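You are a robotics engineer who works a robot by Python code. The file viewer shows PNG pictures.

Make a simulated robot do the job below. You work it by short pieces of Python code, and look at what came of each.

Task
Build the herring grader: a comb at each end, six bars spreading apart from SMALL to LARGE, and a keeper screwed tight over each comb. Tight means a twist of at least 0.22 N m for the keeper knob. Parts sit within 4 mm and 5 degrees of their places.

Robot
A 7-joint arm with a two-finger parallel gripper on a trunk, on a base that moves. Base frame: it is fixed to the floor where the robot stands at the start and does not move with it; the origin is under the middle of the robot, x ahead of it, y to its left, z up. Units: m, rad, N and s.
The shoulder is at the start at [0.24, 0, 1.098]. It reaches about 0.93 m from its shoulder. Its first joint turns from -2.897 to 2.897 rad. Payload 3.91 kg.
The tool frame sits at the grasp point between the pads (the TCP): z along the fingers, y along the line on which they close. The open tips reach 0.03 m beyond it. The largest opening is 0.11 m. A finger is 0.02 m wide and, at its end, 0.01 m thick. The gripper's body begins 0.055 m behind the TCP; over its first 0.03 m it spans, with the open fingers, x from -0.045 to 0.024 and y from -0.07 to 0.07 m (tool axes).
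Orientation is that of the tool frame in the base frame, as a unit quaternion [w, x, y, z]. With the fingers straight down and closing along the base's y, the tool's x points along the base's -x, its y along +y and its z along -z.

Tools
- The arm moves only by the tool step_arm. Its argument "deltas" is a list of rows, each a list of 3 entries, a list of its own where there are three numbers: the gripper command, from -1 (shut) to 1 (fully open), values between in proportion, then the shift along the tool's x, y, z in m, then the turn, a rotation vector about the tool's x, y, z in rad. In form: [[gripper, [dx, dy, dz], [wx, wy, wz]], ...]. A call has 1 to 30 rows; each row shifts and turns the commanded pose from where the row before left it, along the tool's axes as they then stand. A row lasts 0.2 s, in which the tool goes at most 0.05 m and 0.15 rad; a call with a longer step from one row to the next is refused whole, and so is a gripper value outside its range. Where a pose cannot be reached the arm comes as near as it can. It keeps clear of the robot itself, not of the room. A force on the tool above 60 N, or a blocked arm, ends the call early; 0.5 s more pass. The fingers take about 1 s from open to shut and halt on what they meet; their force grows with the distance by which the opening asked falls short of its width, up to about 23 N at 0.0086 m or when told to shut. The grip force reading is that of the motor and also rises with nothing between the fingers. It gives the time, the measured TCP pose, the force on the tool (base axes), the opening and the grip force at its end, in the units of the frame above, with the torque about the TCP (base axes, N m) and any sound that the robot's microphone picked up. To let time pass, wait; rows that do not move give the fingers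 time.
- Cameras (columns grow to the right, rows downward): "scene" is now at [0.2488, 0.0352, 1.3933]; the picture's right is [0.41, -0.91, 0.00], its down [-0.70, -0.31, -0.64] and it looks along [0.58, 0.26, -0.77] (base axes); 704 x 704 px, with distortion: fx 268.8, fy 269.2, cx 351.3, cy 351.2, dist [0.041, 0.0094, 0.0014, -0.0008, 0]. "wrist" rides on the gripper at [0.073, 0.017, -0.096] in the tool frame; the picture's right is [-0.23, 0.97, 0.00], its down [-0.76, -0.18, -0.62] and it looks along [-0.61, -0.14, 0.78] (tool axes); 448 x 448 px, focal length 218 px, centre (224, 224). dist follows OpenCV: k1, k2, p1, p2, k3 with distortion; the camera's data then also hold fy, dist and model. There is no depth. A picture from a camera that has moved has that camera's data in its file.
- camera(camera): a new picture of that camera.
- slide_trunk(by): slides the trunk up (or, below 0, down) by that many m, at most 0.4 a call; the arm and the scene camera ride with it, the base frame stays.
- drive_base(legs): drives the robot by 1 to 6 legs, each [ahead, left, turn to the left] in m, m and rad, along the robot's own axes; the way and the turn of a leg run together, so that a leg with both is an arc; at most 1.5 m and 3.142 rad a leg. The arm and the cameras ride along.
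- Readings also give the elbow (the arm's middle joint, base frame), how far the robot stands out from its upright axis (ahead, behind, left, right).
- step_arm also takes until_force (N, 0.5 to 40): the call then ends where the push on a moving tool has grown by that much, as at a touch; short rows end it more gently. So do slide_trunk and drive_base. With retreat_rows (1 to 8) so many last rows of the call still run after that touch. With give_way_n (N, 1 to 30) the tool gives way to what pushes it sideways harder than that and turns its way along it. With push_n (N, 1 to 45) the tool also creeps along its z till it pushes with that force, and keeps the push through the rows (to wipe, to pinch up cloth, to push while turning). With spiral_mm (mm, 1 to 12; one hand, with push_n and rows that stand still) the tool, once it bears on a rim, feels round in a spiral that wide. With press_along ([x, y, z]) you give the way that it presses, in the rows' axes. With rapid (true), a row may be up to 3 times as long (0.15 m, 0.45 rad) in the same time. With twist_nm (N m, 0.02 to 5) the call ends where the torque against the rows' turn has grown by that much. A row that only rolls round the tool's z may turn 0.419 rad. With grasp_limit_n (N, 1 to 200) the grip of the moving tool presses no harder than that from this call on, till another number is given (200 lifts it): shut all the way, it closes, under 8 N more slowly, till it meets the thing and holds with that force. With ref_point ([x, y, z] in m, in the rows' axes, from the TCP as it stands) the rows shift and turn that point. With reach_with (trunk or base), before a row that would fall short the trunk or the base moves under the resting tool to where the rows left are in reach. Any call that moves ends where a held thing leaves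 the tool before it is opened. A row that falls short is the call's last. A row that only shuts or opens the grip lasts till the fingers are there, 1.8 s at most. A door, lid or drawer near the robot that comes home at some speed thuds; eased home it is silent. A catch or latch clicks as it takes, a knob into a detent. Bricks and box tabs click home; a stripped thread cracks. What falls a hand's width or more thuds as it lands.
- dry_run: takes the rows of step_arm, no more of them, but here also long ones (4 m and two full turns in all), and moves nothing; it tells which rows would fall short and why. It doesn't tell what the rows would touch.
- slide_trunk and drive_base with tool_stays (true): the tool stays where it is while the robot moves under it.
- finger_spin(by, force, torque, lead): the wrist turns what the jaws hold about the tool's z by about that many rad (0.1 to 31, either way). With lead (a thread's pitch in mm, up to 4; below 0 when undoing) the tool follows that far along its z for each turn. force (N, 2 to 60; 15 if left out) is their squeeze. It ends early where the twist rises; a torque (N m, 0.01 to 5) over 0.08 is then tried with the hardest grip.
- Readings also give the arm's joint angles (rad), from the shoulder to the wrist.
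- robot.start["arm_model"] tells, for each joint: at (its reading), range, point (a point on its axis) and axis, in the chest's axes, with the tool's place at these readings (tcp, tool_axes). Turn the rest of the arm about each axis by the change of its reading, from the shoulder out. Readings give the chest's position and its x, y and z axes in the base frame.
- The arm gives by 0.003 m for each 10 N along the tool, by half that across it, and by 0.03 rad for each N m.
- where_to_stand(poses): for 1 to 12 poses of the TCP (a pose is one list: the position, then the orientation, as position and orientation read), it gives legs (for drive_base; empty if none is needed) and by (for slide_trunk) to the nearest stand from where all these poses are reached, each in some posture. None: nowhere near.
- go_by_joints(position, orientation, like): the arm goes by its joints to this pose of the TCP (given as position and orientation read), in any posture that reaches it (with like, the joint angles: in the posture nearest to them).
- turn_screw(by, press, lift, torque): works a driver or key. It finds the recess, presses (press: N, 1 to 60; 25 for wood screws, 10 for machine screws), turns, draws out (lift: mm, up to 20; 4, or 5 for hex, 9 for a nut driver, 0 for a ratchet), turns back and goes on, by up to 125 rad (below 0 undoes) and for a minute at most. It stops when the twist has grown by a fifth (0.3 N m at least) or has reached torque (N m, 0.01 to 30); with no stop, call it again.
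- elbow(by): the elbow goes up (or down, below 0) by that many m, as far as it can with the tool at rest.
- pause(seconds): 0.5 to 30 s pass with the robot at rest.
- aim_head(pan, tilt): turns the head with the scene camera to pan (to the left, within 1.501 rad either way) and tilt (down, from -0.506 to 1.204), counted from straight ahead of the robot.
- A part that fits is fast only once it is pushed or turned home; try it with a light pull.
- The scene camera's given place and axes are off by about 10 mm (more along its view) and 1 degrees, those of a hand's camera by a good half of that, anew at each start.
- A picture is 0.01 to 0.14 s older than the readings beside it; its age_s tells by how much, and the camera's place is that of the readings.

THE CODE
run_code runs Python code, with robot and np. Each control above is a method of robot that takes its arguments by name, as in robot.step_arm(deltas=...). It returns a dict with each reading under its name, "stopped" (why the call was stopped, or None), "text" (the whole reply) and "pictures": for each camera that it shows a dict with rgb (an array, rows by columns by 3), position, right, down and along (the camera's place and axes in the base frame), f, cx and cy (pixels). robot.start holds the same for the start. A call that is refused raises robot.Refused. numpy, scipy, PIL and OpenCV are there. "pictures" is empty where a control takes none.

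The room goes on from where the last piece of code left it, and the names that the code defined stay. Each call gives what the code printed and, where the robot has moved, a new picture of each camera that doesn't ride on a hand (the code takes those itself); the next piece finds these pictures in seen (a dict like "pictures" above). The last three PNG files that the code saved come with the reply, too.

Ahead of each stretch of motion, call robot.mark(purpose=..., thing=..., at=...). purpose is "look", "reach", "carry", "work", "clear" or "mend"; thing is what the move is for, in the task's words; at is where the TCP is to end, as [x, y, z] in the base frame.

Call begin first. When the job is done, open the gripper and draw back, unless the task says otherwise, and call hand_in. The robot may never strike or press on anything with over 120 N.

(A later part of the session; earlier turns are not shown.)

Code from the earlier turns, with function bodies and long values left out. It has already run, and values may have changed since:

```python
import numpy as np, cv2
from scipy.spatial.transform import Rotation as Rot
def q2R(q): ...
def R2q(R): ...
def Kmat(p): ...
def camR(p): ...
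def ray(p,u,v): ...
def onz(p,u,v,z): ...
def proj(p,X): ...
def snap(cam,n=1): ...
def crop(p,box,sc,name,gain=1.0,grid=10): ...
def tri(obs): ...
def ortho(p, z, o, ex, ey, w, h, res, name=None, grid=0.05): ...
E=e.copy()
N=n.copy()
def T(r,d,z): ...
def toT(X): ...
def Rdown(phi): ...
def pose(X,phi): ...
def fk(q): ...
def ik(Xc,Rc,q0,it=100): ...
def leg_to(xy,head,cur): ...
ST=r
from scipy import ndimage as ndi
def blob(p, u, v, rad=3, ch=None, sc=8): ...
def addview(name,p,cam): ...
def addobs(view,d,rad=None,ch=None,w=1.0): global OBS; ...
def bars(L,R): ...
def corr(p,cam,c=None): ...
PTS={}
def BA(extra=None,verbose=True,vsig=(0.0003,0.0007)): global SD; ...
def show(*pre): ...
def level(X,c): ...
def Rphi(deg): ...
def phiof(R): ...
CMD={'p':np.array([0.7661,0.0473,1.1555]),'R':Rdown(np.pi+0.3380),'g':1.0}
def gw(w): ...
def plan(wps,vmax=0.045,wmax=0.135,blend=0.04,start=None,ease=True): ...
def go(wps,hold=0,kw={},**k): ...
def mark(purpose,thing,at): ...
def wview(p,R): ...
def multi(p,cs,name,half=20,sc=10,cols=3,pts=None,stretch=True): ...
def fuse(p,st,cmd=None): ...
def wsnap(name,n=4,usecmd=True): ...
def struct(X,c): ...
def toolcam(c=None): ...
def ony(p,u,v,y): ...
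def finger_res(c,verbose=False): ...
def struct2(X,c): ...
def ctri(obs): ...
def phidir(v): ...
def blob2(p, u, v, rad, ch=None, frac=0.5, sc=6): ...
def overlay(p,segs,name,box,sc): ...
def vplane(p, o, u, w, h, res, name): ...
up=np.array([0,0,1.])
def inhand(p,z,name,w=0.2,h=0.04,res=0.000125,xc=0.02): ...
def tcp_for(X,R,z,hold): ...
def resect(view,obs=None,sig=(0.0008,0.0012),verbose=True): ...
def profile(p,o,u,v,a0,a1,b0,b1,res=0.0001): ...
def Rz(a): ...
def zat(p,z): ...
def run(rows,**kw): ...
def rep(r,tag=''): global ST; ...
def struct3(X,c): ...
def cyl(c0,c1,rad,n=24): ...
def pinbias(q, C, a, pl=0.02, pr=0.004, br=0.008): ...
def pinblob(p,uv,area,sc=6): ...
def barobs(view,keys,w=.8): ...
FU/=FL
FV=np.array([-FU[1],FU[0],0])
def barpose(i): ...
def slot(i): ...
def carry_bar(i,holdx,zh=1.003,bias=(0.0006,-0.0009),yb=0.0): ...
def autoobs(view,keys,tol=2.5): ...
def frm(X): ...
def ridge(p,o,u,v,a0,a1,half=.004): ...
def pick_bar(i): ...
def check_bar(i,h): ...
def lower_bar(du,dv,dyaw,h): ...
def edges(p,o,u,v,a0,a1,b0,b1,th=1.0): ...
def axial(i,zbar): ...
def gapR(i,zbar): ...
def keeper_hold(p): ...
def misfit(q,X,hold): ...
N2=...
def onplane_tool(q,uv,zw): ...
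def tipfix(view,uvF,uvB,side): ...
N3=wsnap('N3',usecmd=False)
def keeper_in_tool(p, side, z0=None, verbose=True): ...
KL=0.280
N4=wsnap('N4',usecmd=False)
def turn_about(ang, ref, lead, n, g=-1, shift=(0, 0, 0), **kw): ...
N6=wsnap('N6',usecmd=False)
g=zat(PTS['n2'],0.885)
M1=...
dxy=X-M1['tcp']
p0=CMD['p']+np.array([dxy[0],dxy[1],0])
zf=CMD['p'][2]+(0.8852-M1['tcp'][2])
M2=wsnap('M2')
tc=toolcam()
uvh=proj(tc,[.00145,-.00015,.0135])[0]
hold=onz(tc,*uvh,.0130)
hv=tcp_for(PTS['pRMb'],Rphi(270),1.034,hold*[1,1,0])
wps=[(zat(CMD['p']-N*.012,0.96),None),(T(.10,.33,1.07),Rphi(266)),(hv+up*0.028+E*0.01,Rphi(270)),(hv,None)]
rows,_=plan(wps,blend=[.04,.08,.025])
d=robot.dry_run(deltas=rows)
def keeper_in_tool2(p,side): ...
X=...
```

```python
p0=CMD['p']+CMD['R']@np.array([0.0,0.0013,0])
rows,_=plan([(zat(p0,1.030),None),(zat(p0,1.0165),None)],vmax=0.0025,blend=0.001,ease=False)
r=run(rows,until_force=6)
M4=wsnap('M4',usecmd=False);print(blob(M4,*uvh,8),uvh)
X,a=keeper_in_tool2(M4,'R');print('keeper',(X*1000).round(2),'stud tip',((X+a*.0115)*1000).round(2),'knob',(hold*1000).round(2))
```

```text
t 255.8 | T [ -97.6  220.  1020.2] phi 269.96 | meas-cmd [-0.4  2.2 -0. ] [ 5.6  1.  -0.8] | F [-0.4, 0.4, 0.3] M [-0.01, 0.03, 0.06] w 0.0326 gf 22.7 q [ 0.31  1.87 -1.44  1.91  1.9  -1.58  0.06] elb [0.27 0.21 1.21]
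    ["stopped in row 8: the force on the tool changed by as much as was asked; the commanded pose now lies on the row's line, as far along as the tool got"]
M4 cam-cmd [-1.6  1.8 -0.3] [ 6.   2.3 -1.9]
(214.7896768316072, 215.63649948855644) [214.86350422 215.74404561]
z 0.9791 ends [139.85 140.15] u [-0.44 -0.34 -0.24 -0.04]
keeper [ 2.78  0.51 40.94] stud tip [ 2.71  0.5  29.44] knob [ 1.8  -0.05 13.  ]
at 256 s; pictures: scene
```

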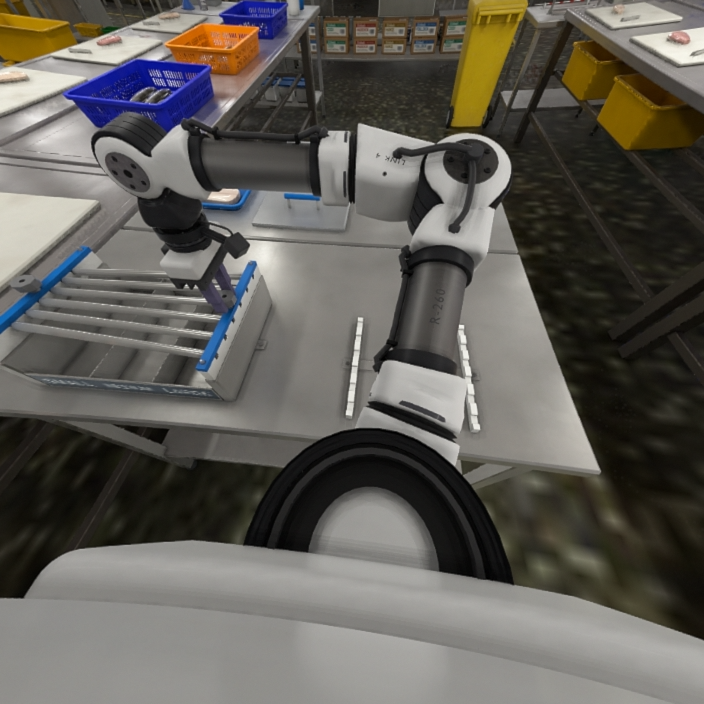

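```python
mark('work','the second keeper knob',zat(CMD['p'],1.014))
ref=np.array([0.0021,0.0001,0]);n=16;ang=2.356;dR=Rot.from_rotvec([0,0,ang/n]).as_matrix()
rows=[[-1,[0,0,0.0013],[0,0,0]]]+[[-1,[float(v) for v in ref-dR@ref+[0,0,.00125*ang/n/2/np.pi]],[0,0,ang/n]]]*n
r=run(rows,twist_nm=0.2)
if not r['stopped']:
    Fl=np.array(r['ft_force'])*[1,1,0]
    sh=ref+CMD['R'].T@(Fl*0.00015+np.array([0,0,0.0015]))
    rows=[[gw(.042),[0,0,0],[0,0,0]],[gw(.042),[float(v) for v in sh],[0,0,-0.14]]]+[[gw(.042),[0,0,0],[0,0,-(2.356-.14)/6]]]*6
    r=run(rows)
    M5=wsnap('M5',usecmd=False);b=blob(M5,216,218,8);print(b,(onz(toolcam(),*b,.013)*1000).round(2))
    X,a=keeper_in_tool2(M5,'R');print('keeper centre in tool',(X*1000).round(2))
    crop(M5,(0,0,448,320),2,'a.png',grid=20)
```

```text
t 259.5 | T [ -93.1  220.4 1019.5] phi 135.04 | meas-cmd [0.4 1.4 1.1] [-2.4 -1.5  0.4] | F [2.5, -0.4, 0.2] M [0.05, -0.14, 0.0] w 0.0326 gf 23.3 q [ 0.32  1.91 -1.46  1.92  1.92 -1.56  2.39] elb [0.27 0.2  1.22]
 t 262.0 | T [ -93.7  219.8 1020.9] phi 270.27 | meas-cmd [1.1 1.8 1. ] [-1.4  8.4  4.8] | F [0.5, -0.5, -0.4] M [0.01, 0.03, -0.01] w 0.0415 gf 0.1 q [ 0.29  1.73 -1.35  1.92  1.81 -1.72  0.09] elb [0.26 0.22 1.16]
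M5 cam-cmd [-0.6  1.8 -0.9] [0.6 9.6 2.4]
(215.85620275377968, 219.7533916036717) [-1.23 -0.19 13.  ]
z 0.9787 ends [140.5 139.5] u [-0.46 -0.36 -0.21  0.04]
keeper centre in tool [-0.88  0.81 41.23]
at 262 s; pictures: scene, a.png
```

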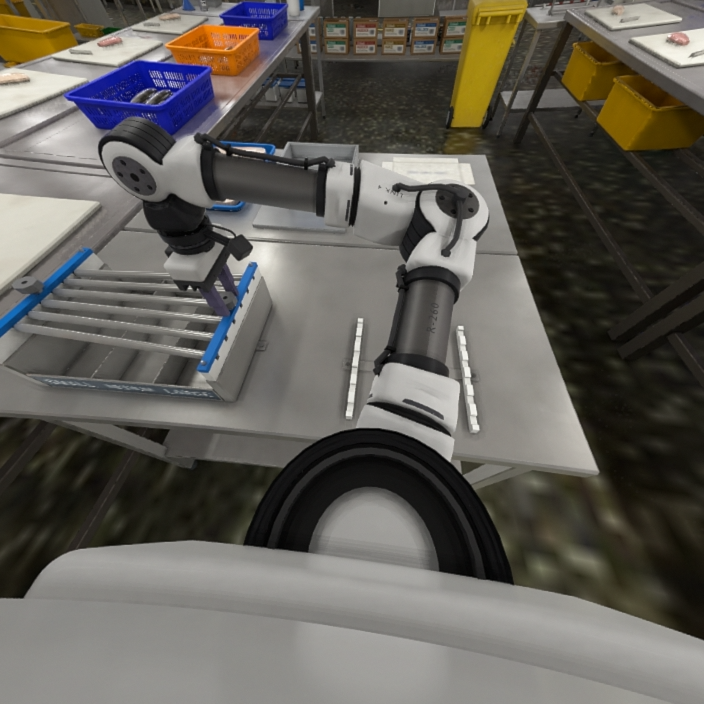

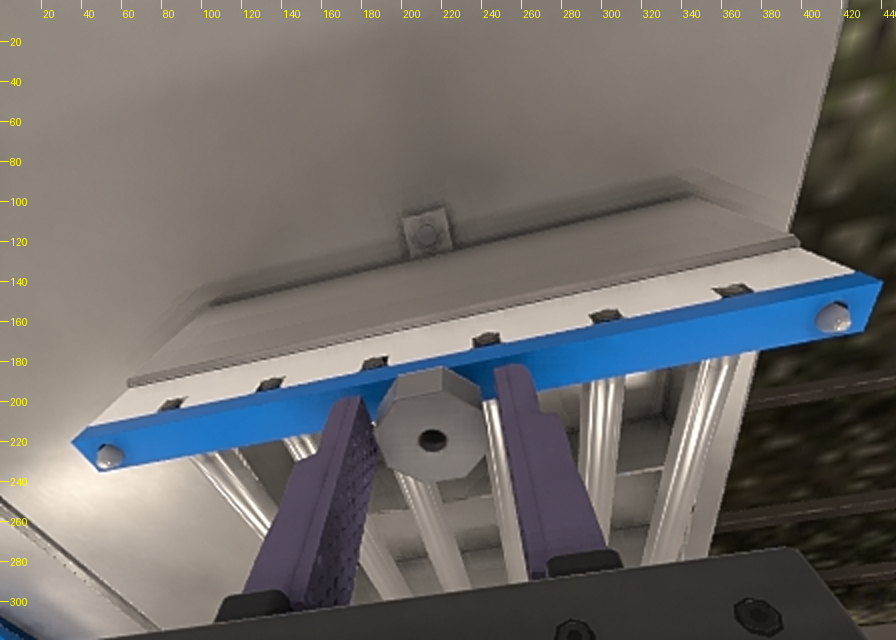

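```python
r=robot.finger_spin(by=28,force=15,torque=0.35,lead=1.25)
CMD['p']=np.array(r['position']);CMD['R']=q2R(r['orientation']);CMD['g']=gw(r['width']);rep(r)
M6=wsnap('M6',usecmd=False);crop(M6,(0,0,448,320),2,'a.png',grid=20);b=blob(M6,216,219,8);print(b,(onz(toolcam(),*b,.013)*1000).round(2))
S=snap('scene',6);crop(S,(190,260,270,330),12,'c.png')
```

```text
t 323.2 | T [ -95.2  218.9 1018.3] phi 119.46 | meas-cmd [0. 0. 0.] [0. 0. 0.] | F [-0.6, -1.1, -0.1] M [0.01, 0.02, 0.01] w 0.0508 gf 0.0 q [ 0.2   1.46 -1.15  1.93  1.59 -2.01  2.76] elb [0.23 0.23 1.07]
    ['mean force: [-0.1, -0.1, 0.02]', 'fingers rolled: 18.326', 'strokes: 7']
M6 cam-cmd [-0.   0.1 -1.6] [-0.3 -0.5 -1.2]
(215.63374616956077, 217.24806882022472) [ 0.62  0.13 13.  ]
at 323 s; pictures: scene, a.png, c.png
```

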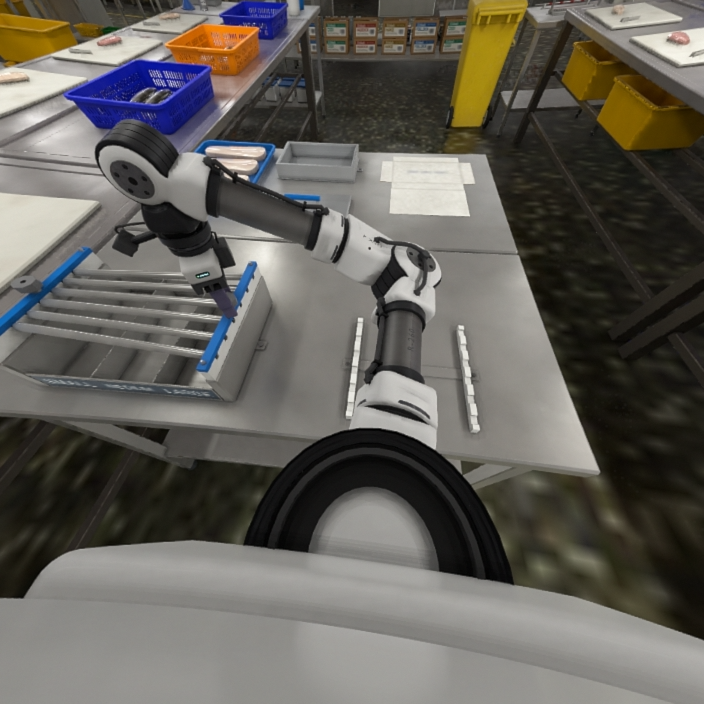

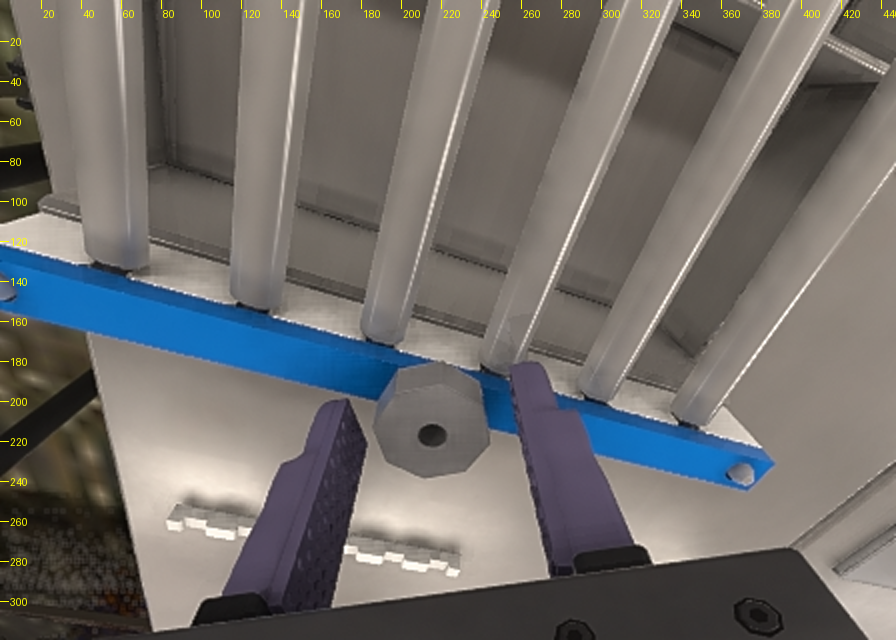

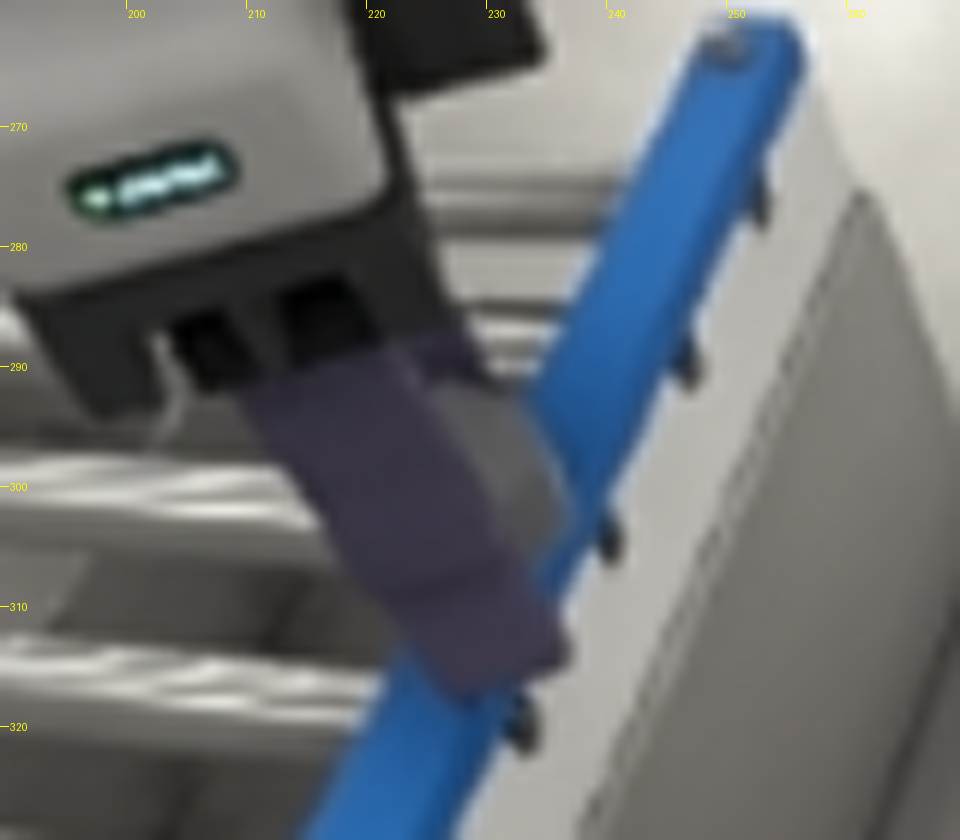

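```python
rows=[[gw(.044),[0,0,0],[0,0,-np.pi/9]]]*9
r=run(rows)
r=robot.finger_spin(by=10.4,force=15,torque=0.35,lead=1.25)
CMD['p']=np.array(r['position']);CMD['R']=q2R(r['orientation']);CMD['g']=gw(r['width']);rep(r)
M7=wsnap('M7',usecmd=False);crop(M7,(0,0,448,320),2,'a.png',grid=20);b=blob(M7,216,218,8);print(b,(onz(toolcam(),*b,.013)*1000).round(2))
S=snap('scene',6);crop(S,(190,260,270,330),12,'c.png')
```

```text
t 325.7 | T [ -95.1  220.9 1017.6] phi 299.72 | meas-cmd [ 0.1  2.  -0.7] [1.4 3.8 4.5] | F [-0.4, 0.3, -0.8] M [0.01, 0.03, 0.0] w 0.0439 gf 0.0 q [ 0.29  1.75 -1.37  1.92  1.8  -1.7  -0.42] elb [0.26 0.22 1.17]
 t 351.7 | T [ -95.2  217.9 1017. ] phi 182.95 | meas-cmd [0. 0. 0.] [0. 0. 0.] | F [-0.7, 0.0, 0.7] M [0.01, 0.0, 0.01] w 0.0509 gf 0.0 q [ 0.25  1.6  -1.26  1.92  1.7  -1.86  1.65] elb [0.25 0.23 1.12]
    ['mean force: [0.01, -0.02, -0.18]', 'fingers rolled: 4.974', 'strokes: 4', 'stopped: the twist at the wrist rose to the torque asked for']
M7 cam-cmd [-1.2  1.3 -1. ] [ 0.6 -1.2 -1. ]
(215.92945536081064, 217.38069115432015) [ 0.49  0.28 13.  ]
at 352 s; pictures: scene, a.png, c.png
```

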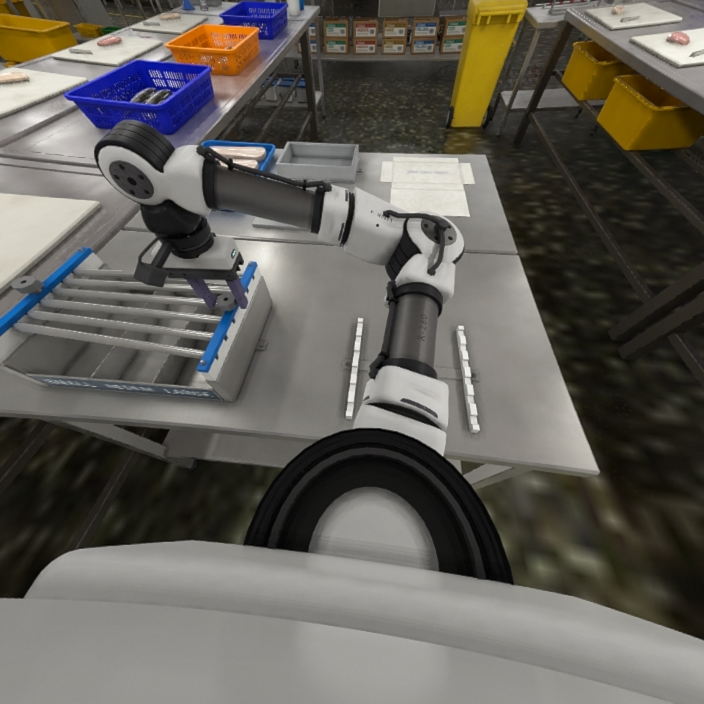

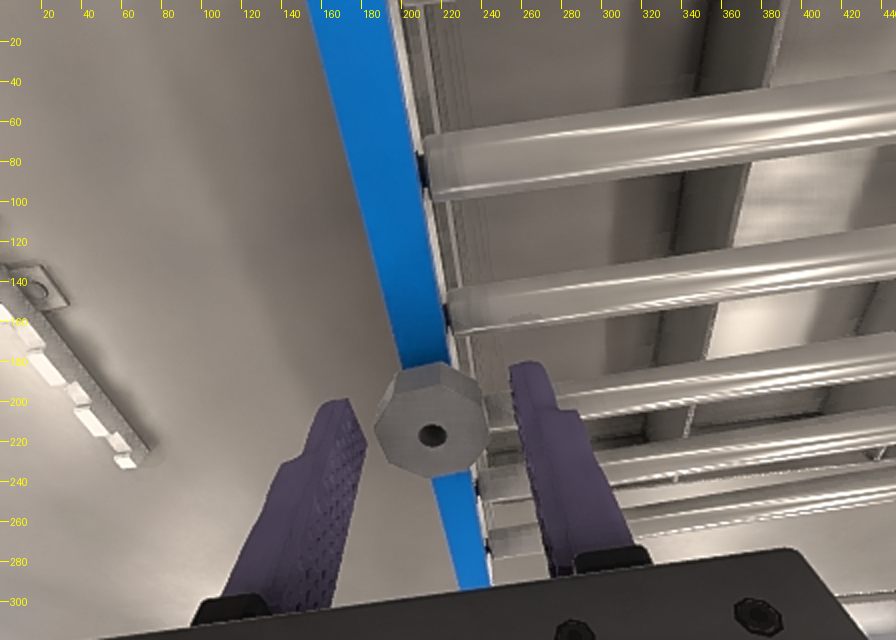

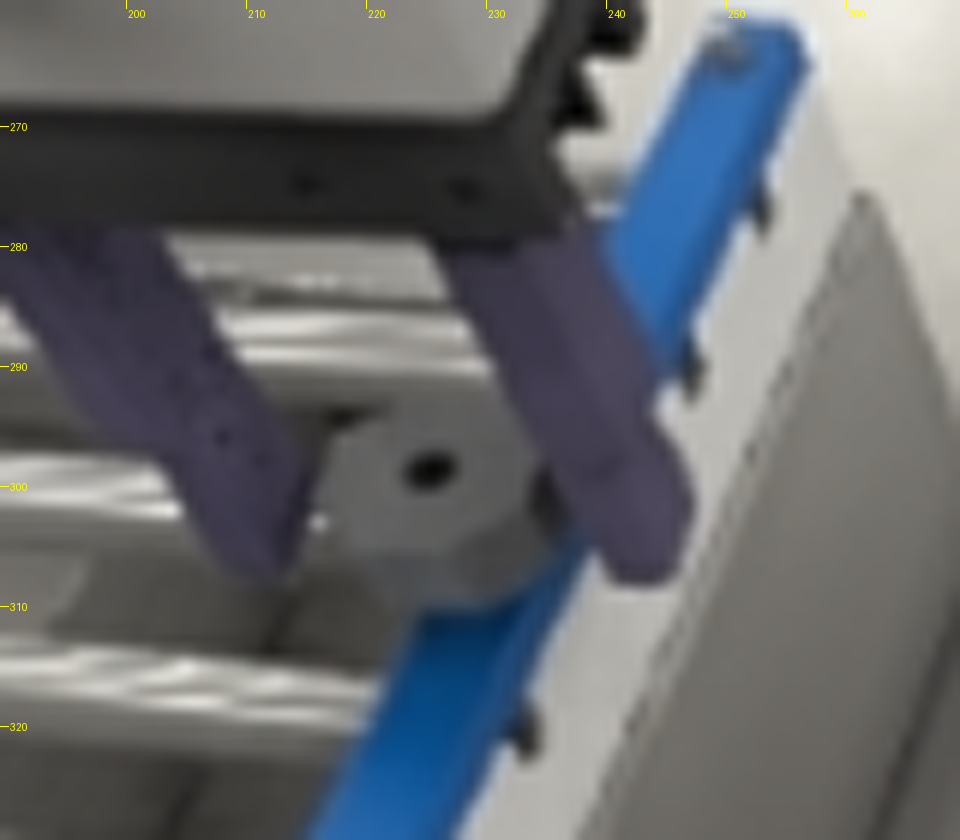

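```python
end=T(0.10,0.17,1.16)
mark('clear','the herring grader',end)
wps=[(zat(CMD['p'],1.11),None,gw(.07)),(end,Rphi(225),1.0)]
rows,_=plan(wps,blend=.04);d=robot.dry_run(deltas=rows);print(d['text'])
if 'every row' in d['text']:
    r=run(rows)
    Z=wsnap('Z');crop(Z,(0,0,448,320),3,'a.png',grid=20)
    S=snap('scene',6);crop(S,(0,230,300,420),5,'b.png',grid=20)
    addview('Sz',S,'s');qs=corr(S,'s')
    for nm,uv0 in(('pRMt',(225.5,298.5)),('pLMt',(25,284.5))):
        uv=blob(S,*uv0,3);ry=ray(qs,*uv);o=qs['position'];t_=((PTS[nm]-o)[:2]@ry[:2])/(ry[:2]@ry[:2]);print(nm,'knob top',np.round(uv,1),frm(o+ry*t_).round(1))
```

```text
every row is in reach
 t 354.2 | T [  98.8  169.9 1161.8] phi 224.75 | meas-cmd [-1.2 -0.1  1.8] [-0.6 -2.8 -4.4] | F [0.2, 0.5, 0.2] M [0.02, -0.02, 0.02] w 0.1078 gf 0.0 q [ 0.86  1.9  -0.93  2.12  2.21 -1.89  0.69] elb [0.43 0.11 1.23]
Z cam-cmd [-1.9  1.1 -0.2] [ 2.6 -2.2 -4.4]
pRMt knob top [225.2 298.6] [1.9030e+02 3.0000e-01 1.0022e+03]
pLMt knob top [ 25.  283.9] [-1.903e+02 -5.000e-01  9.969e+02]
at 354 s; pictures: scene, a.png, b.png
```

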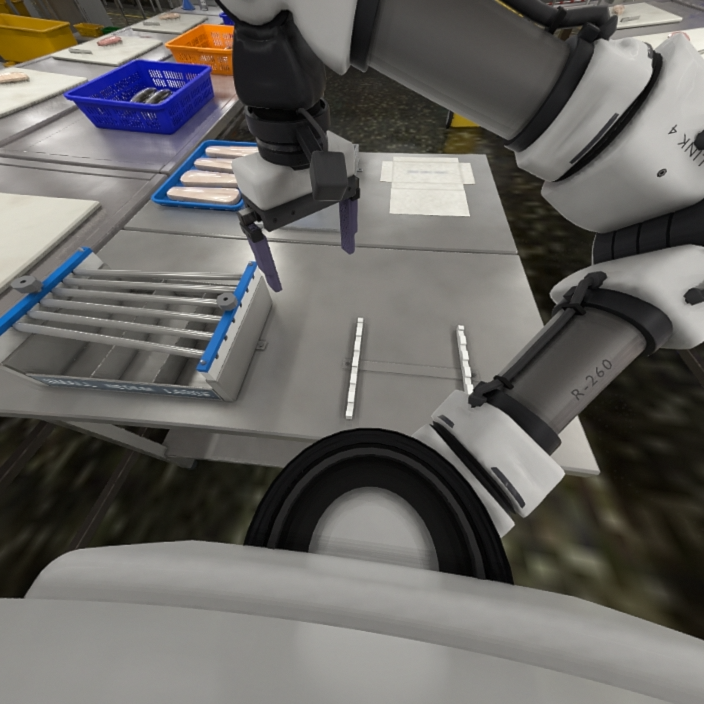

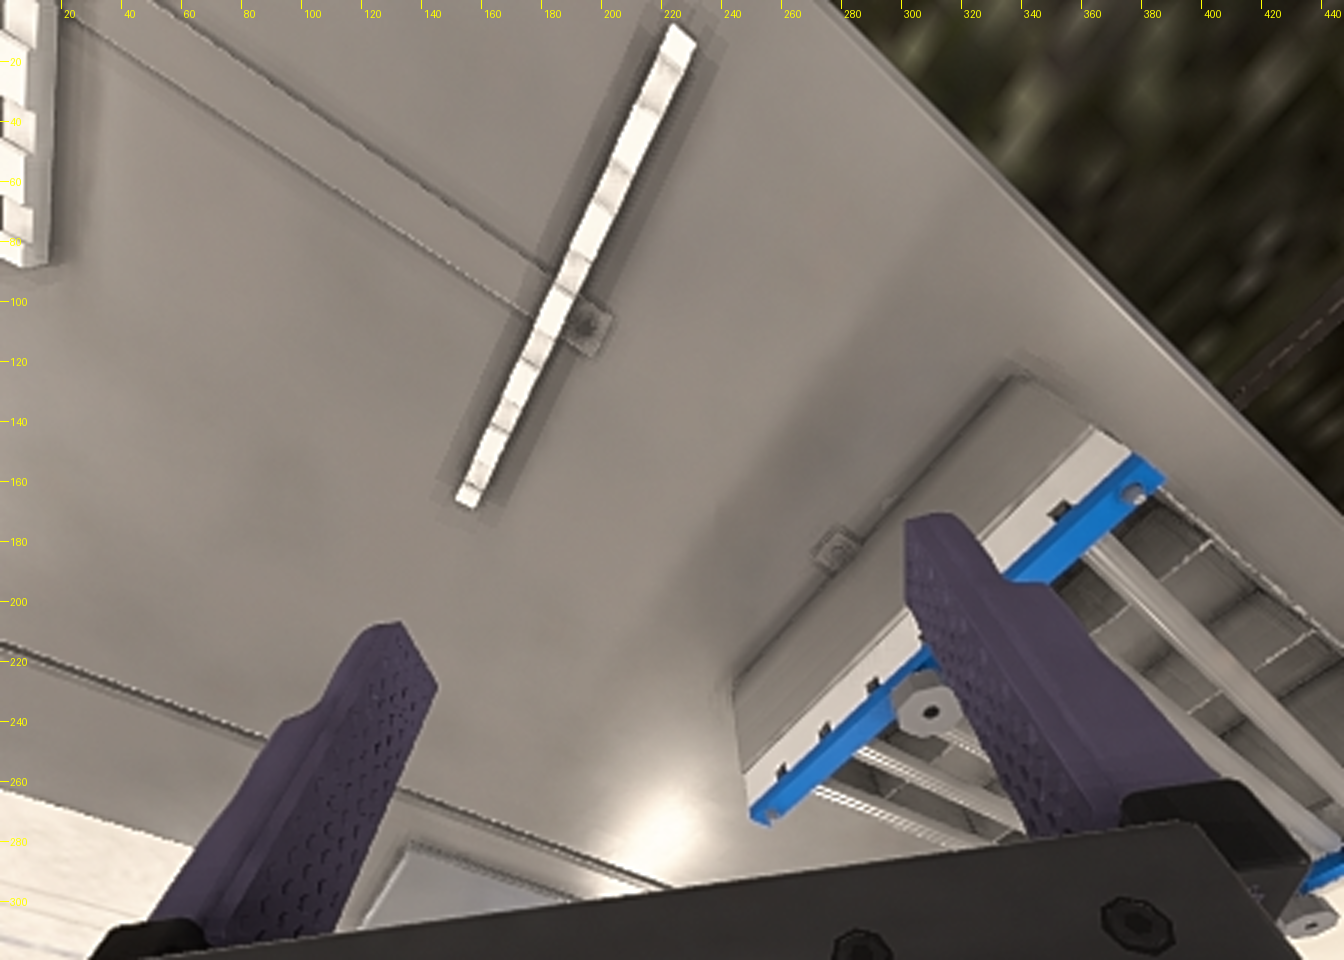

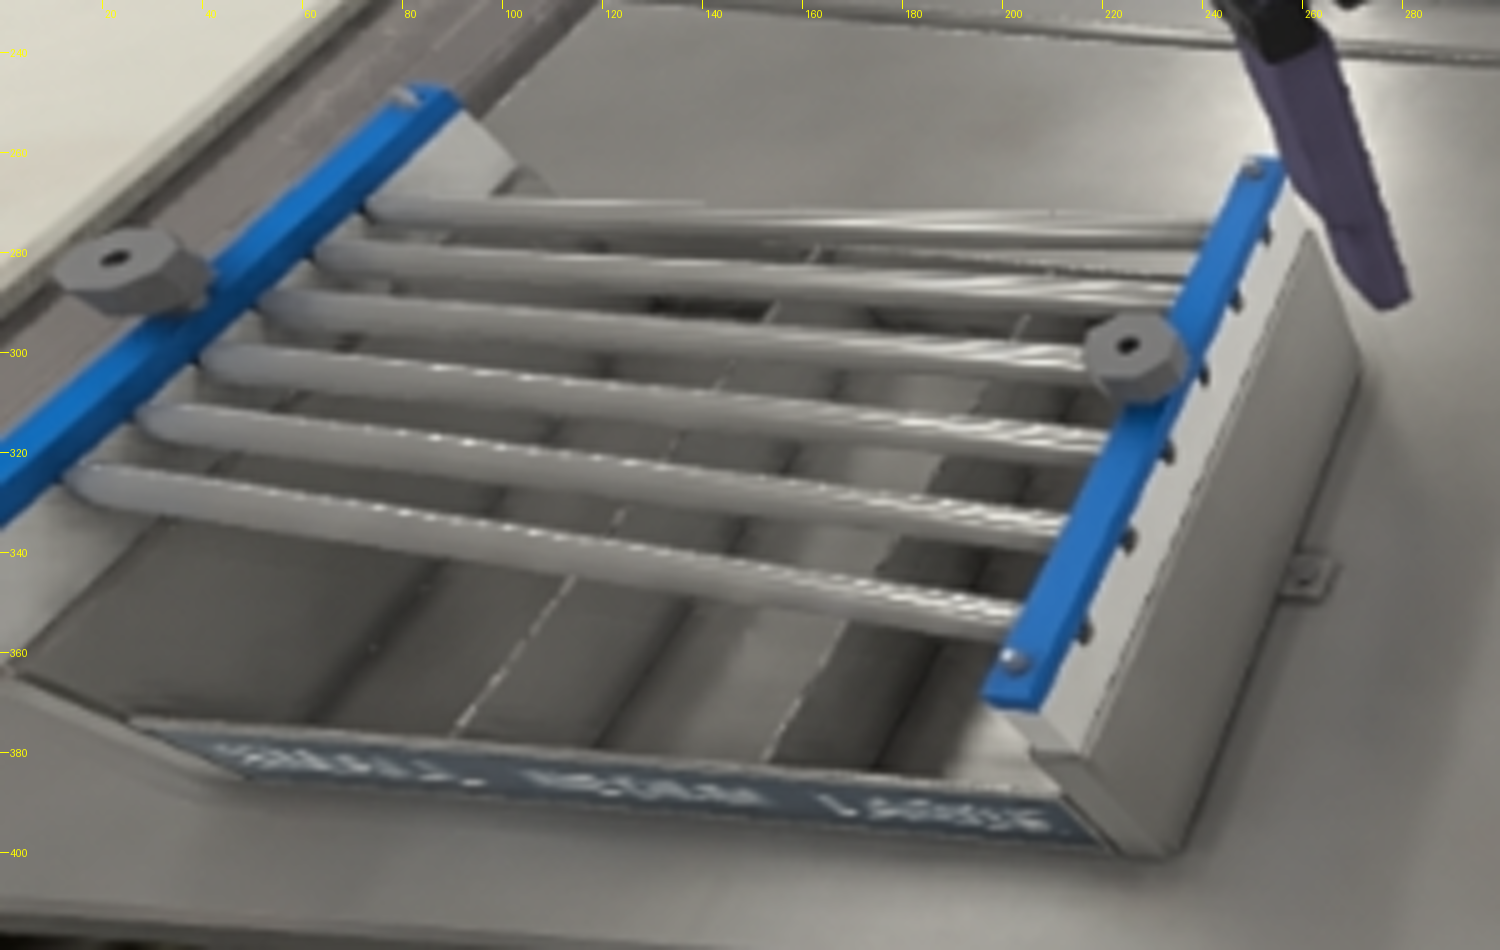

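Request:
hand_in()

```text
Handed in.
```

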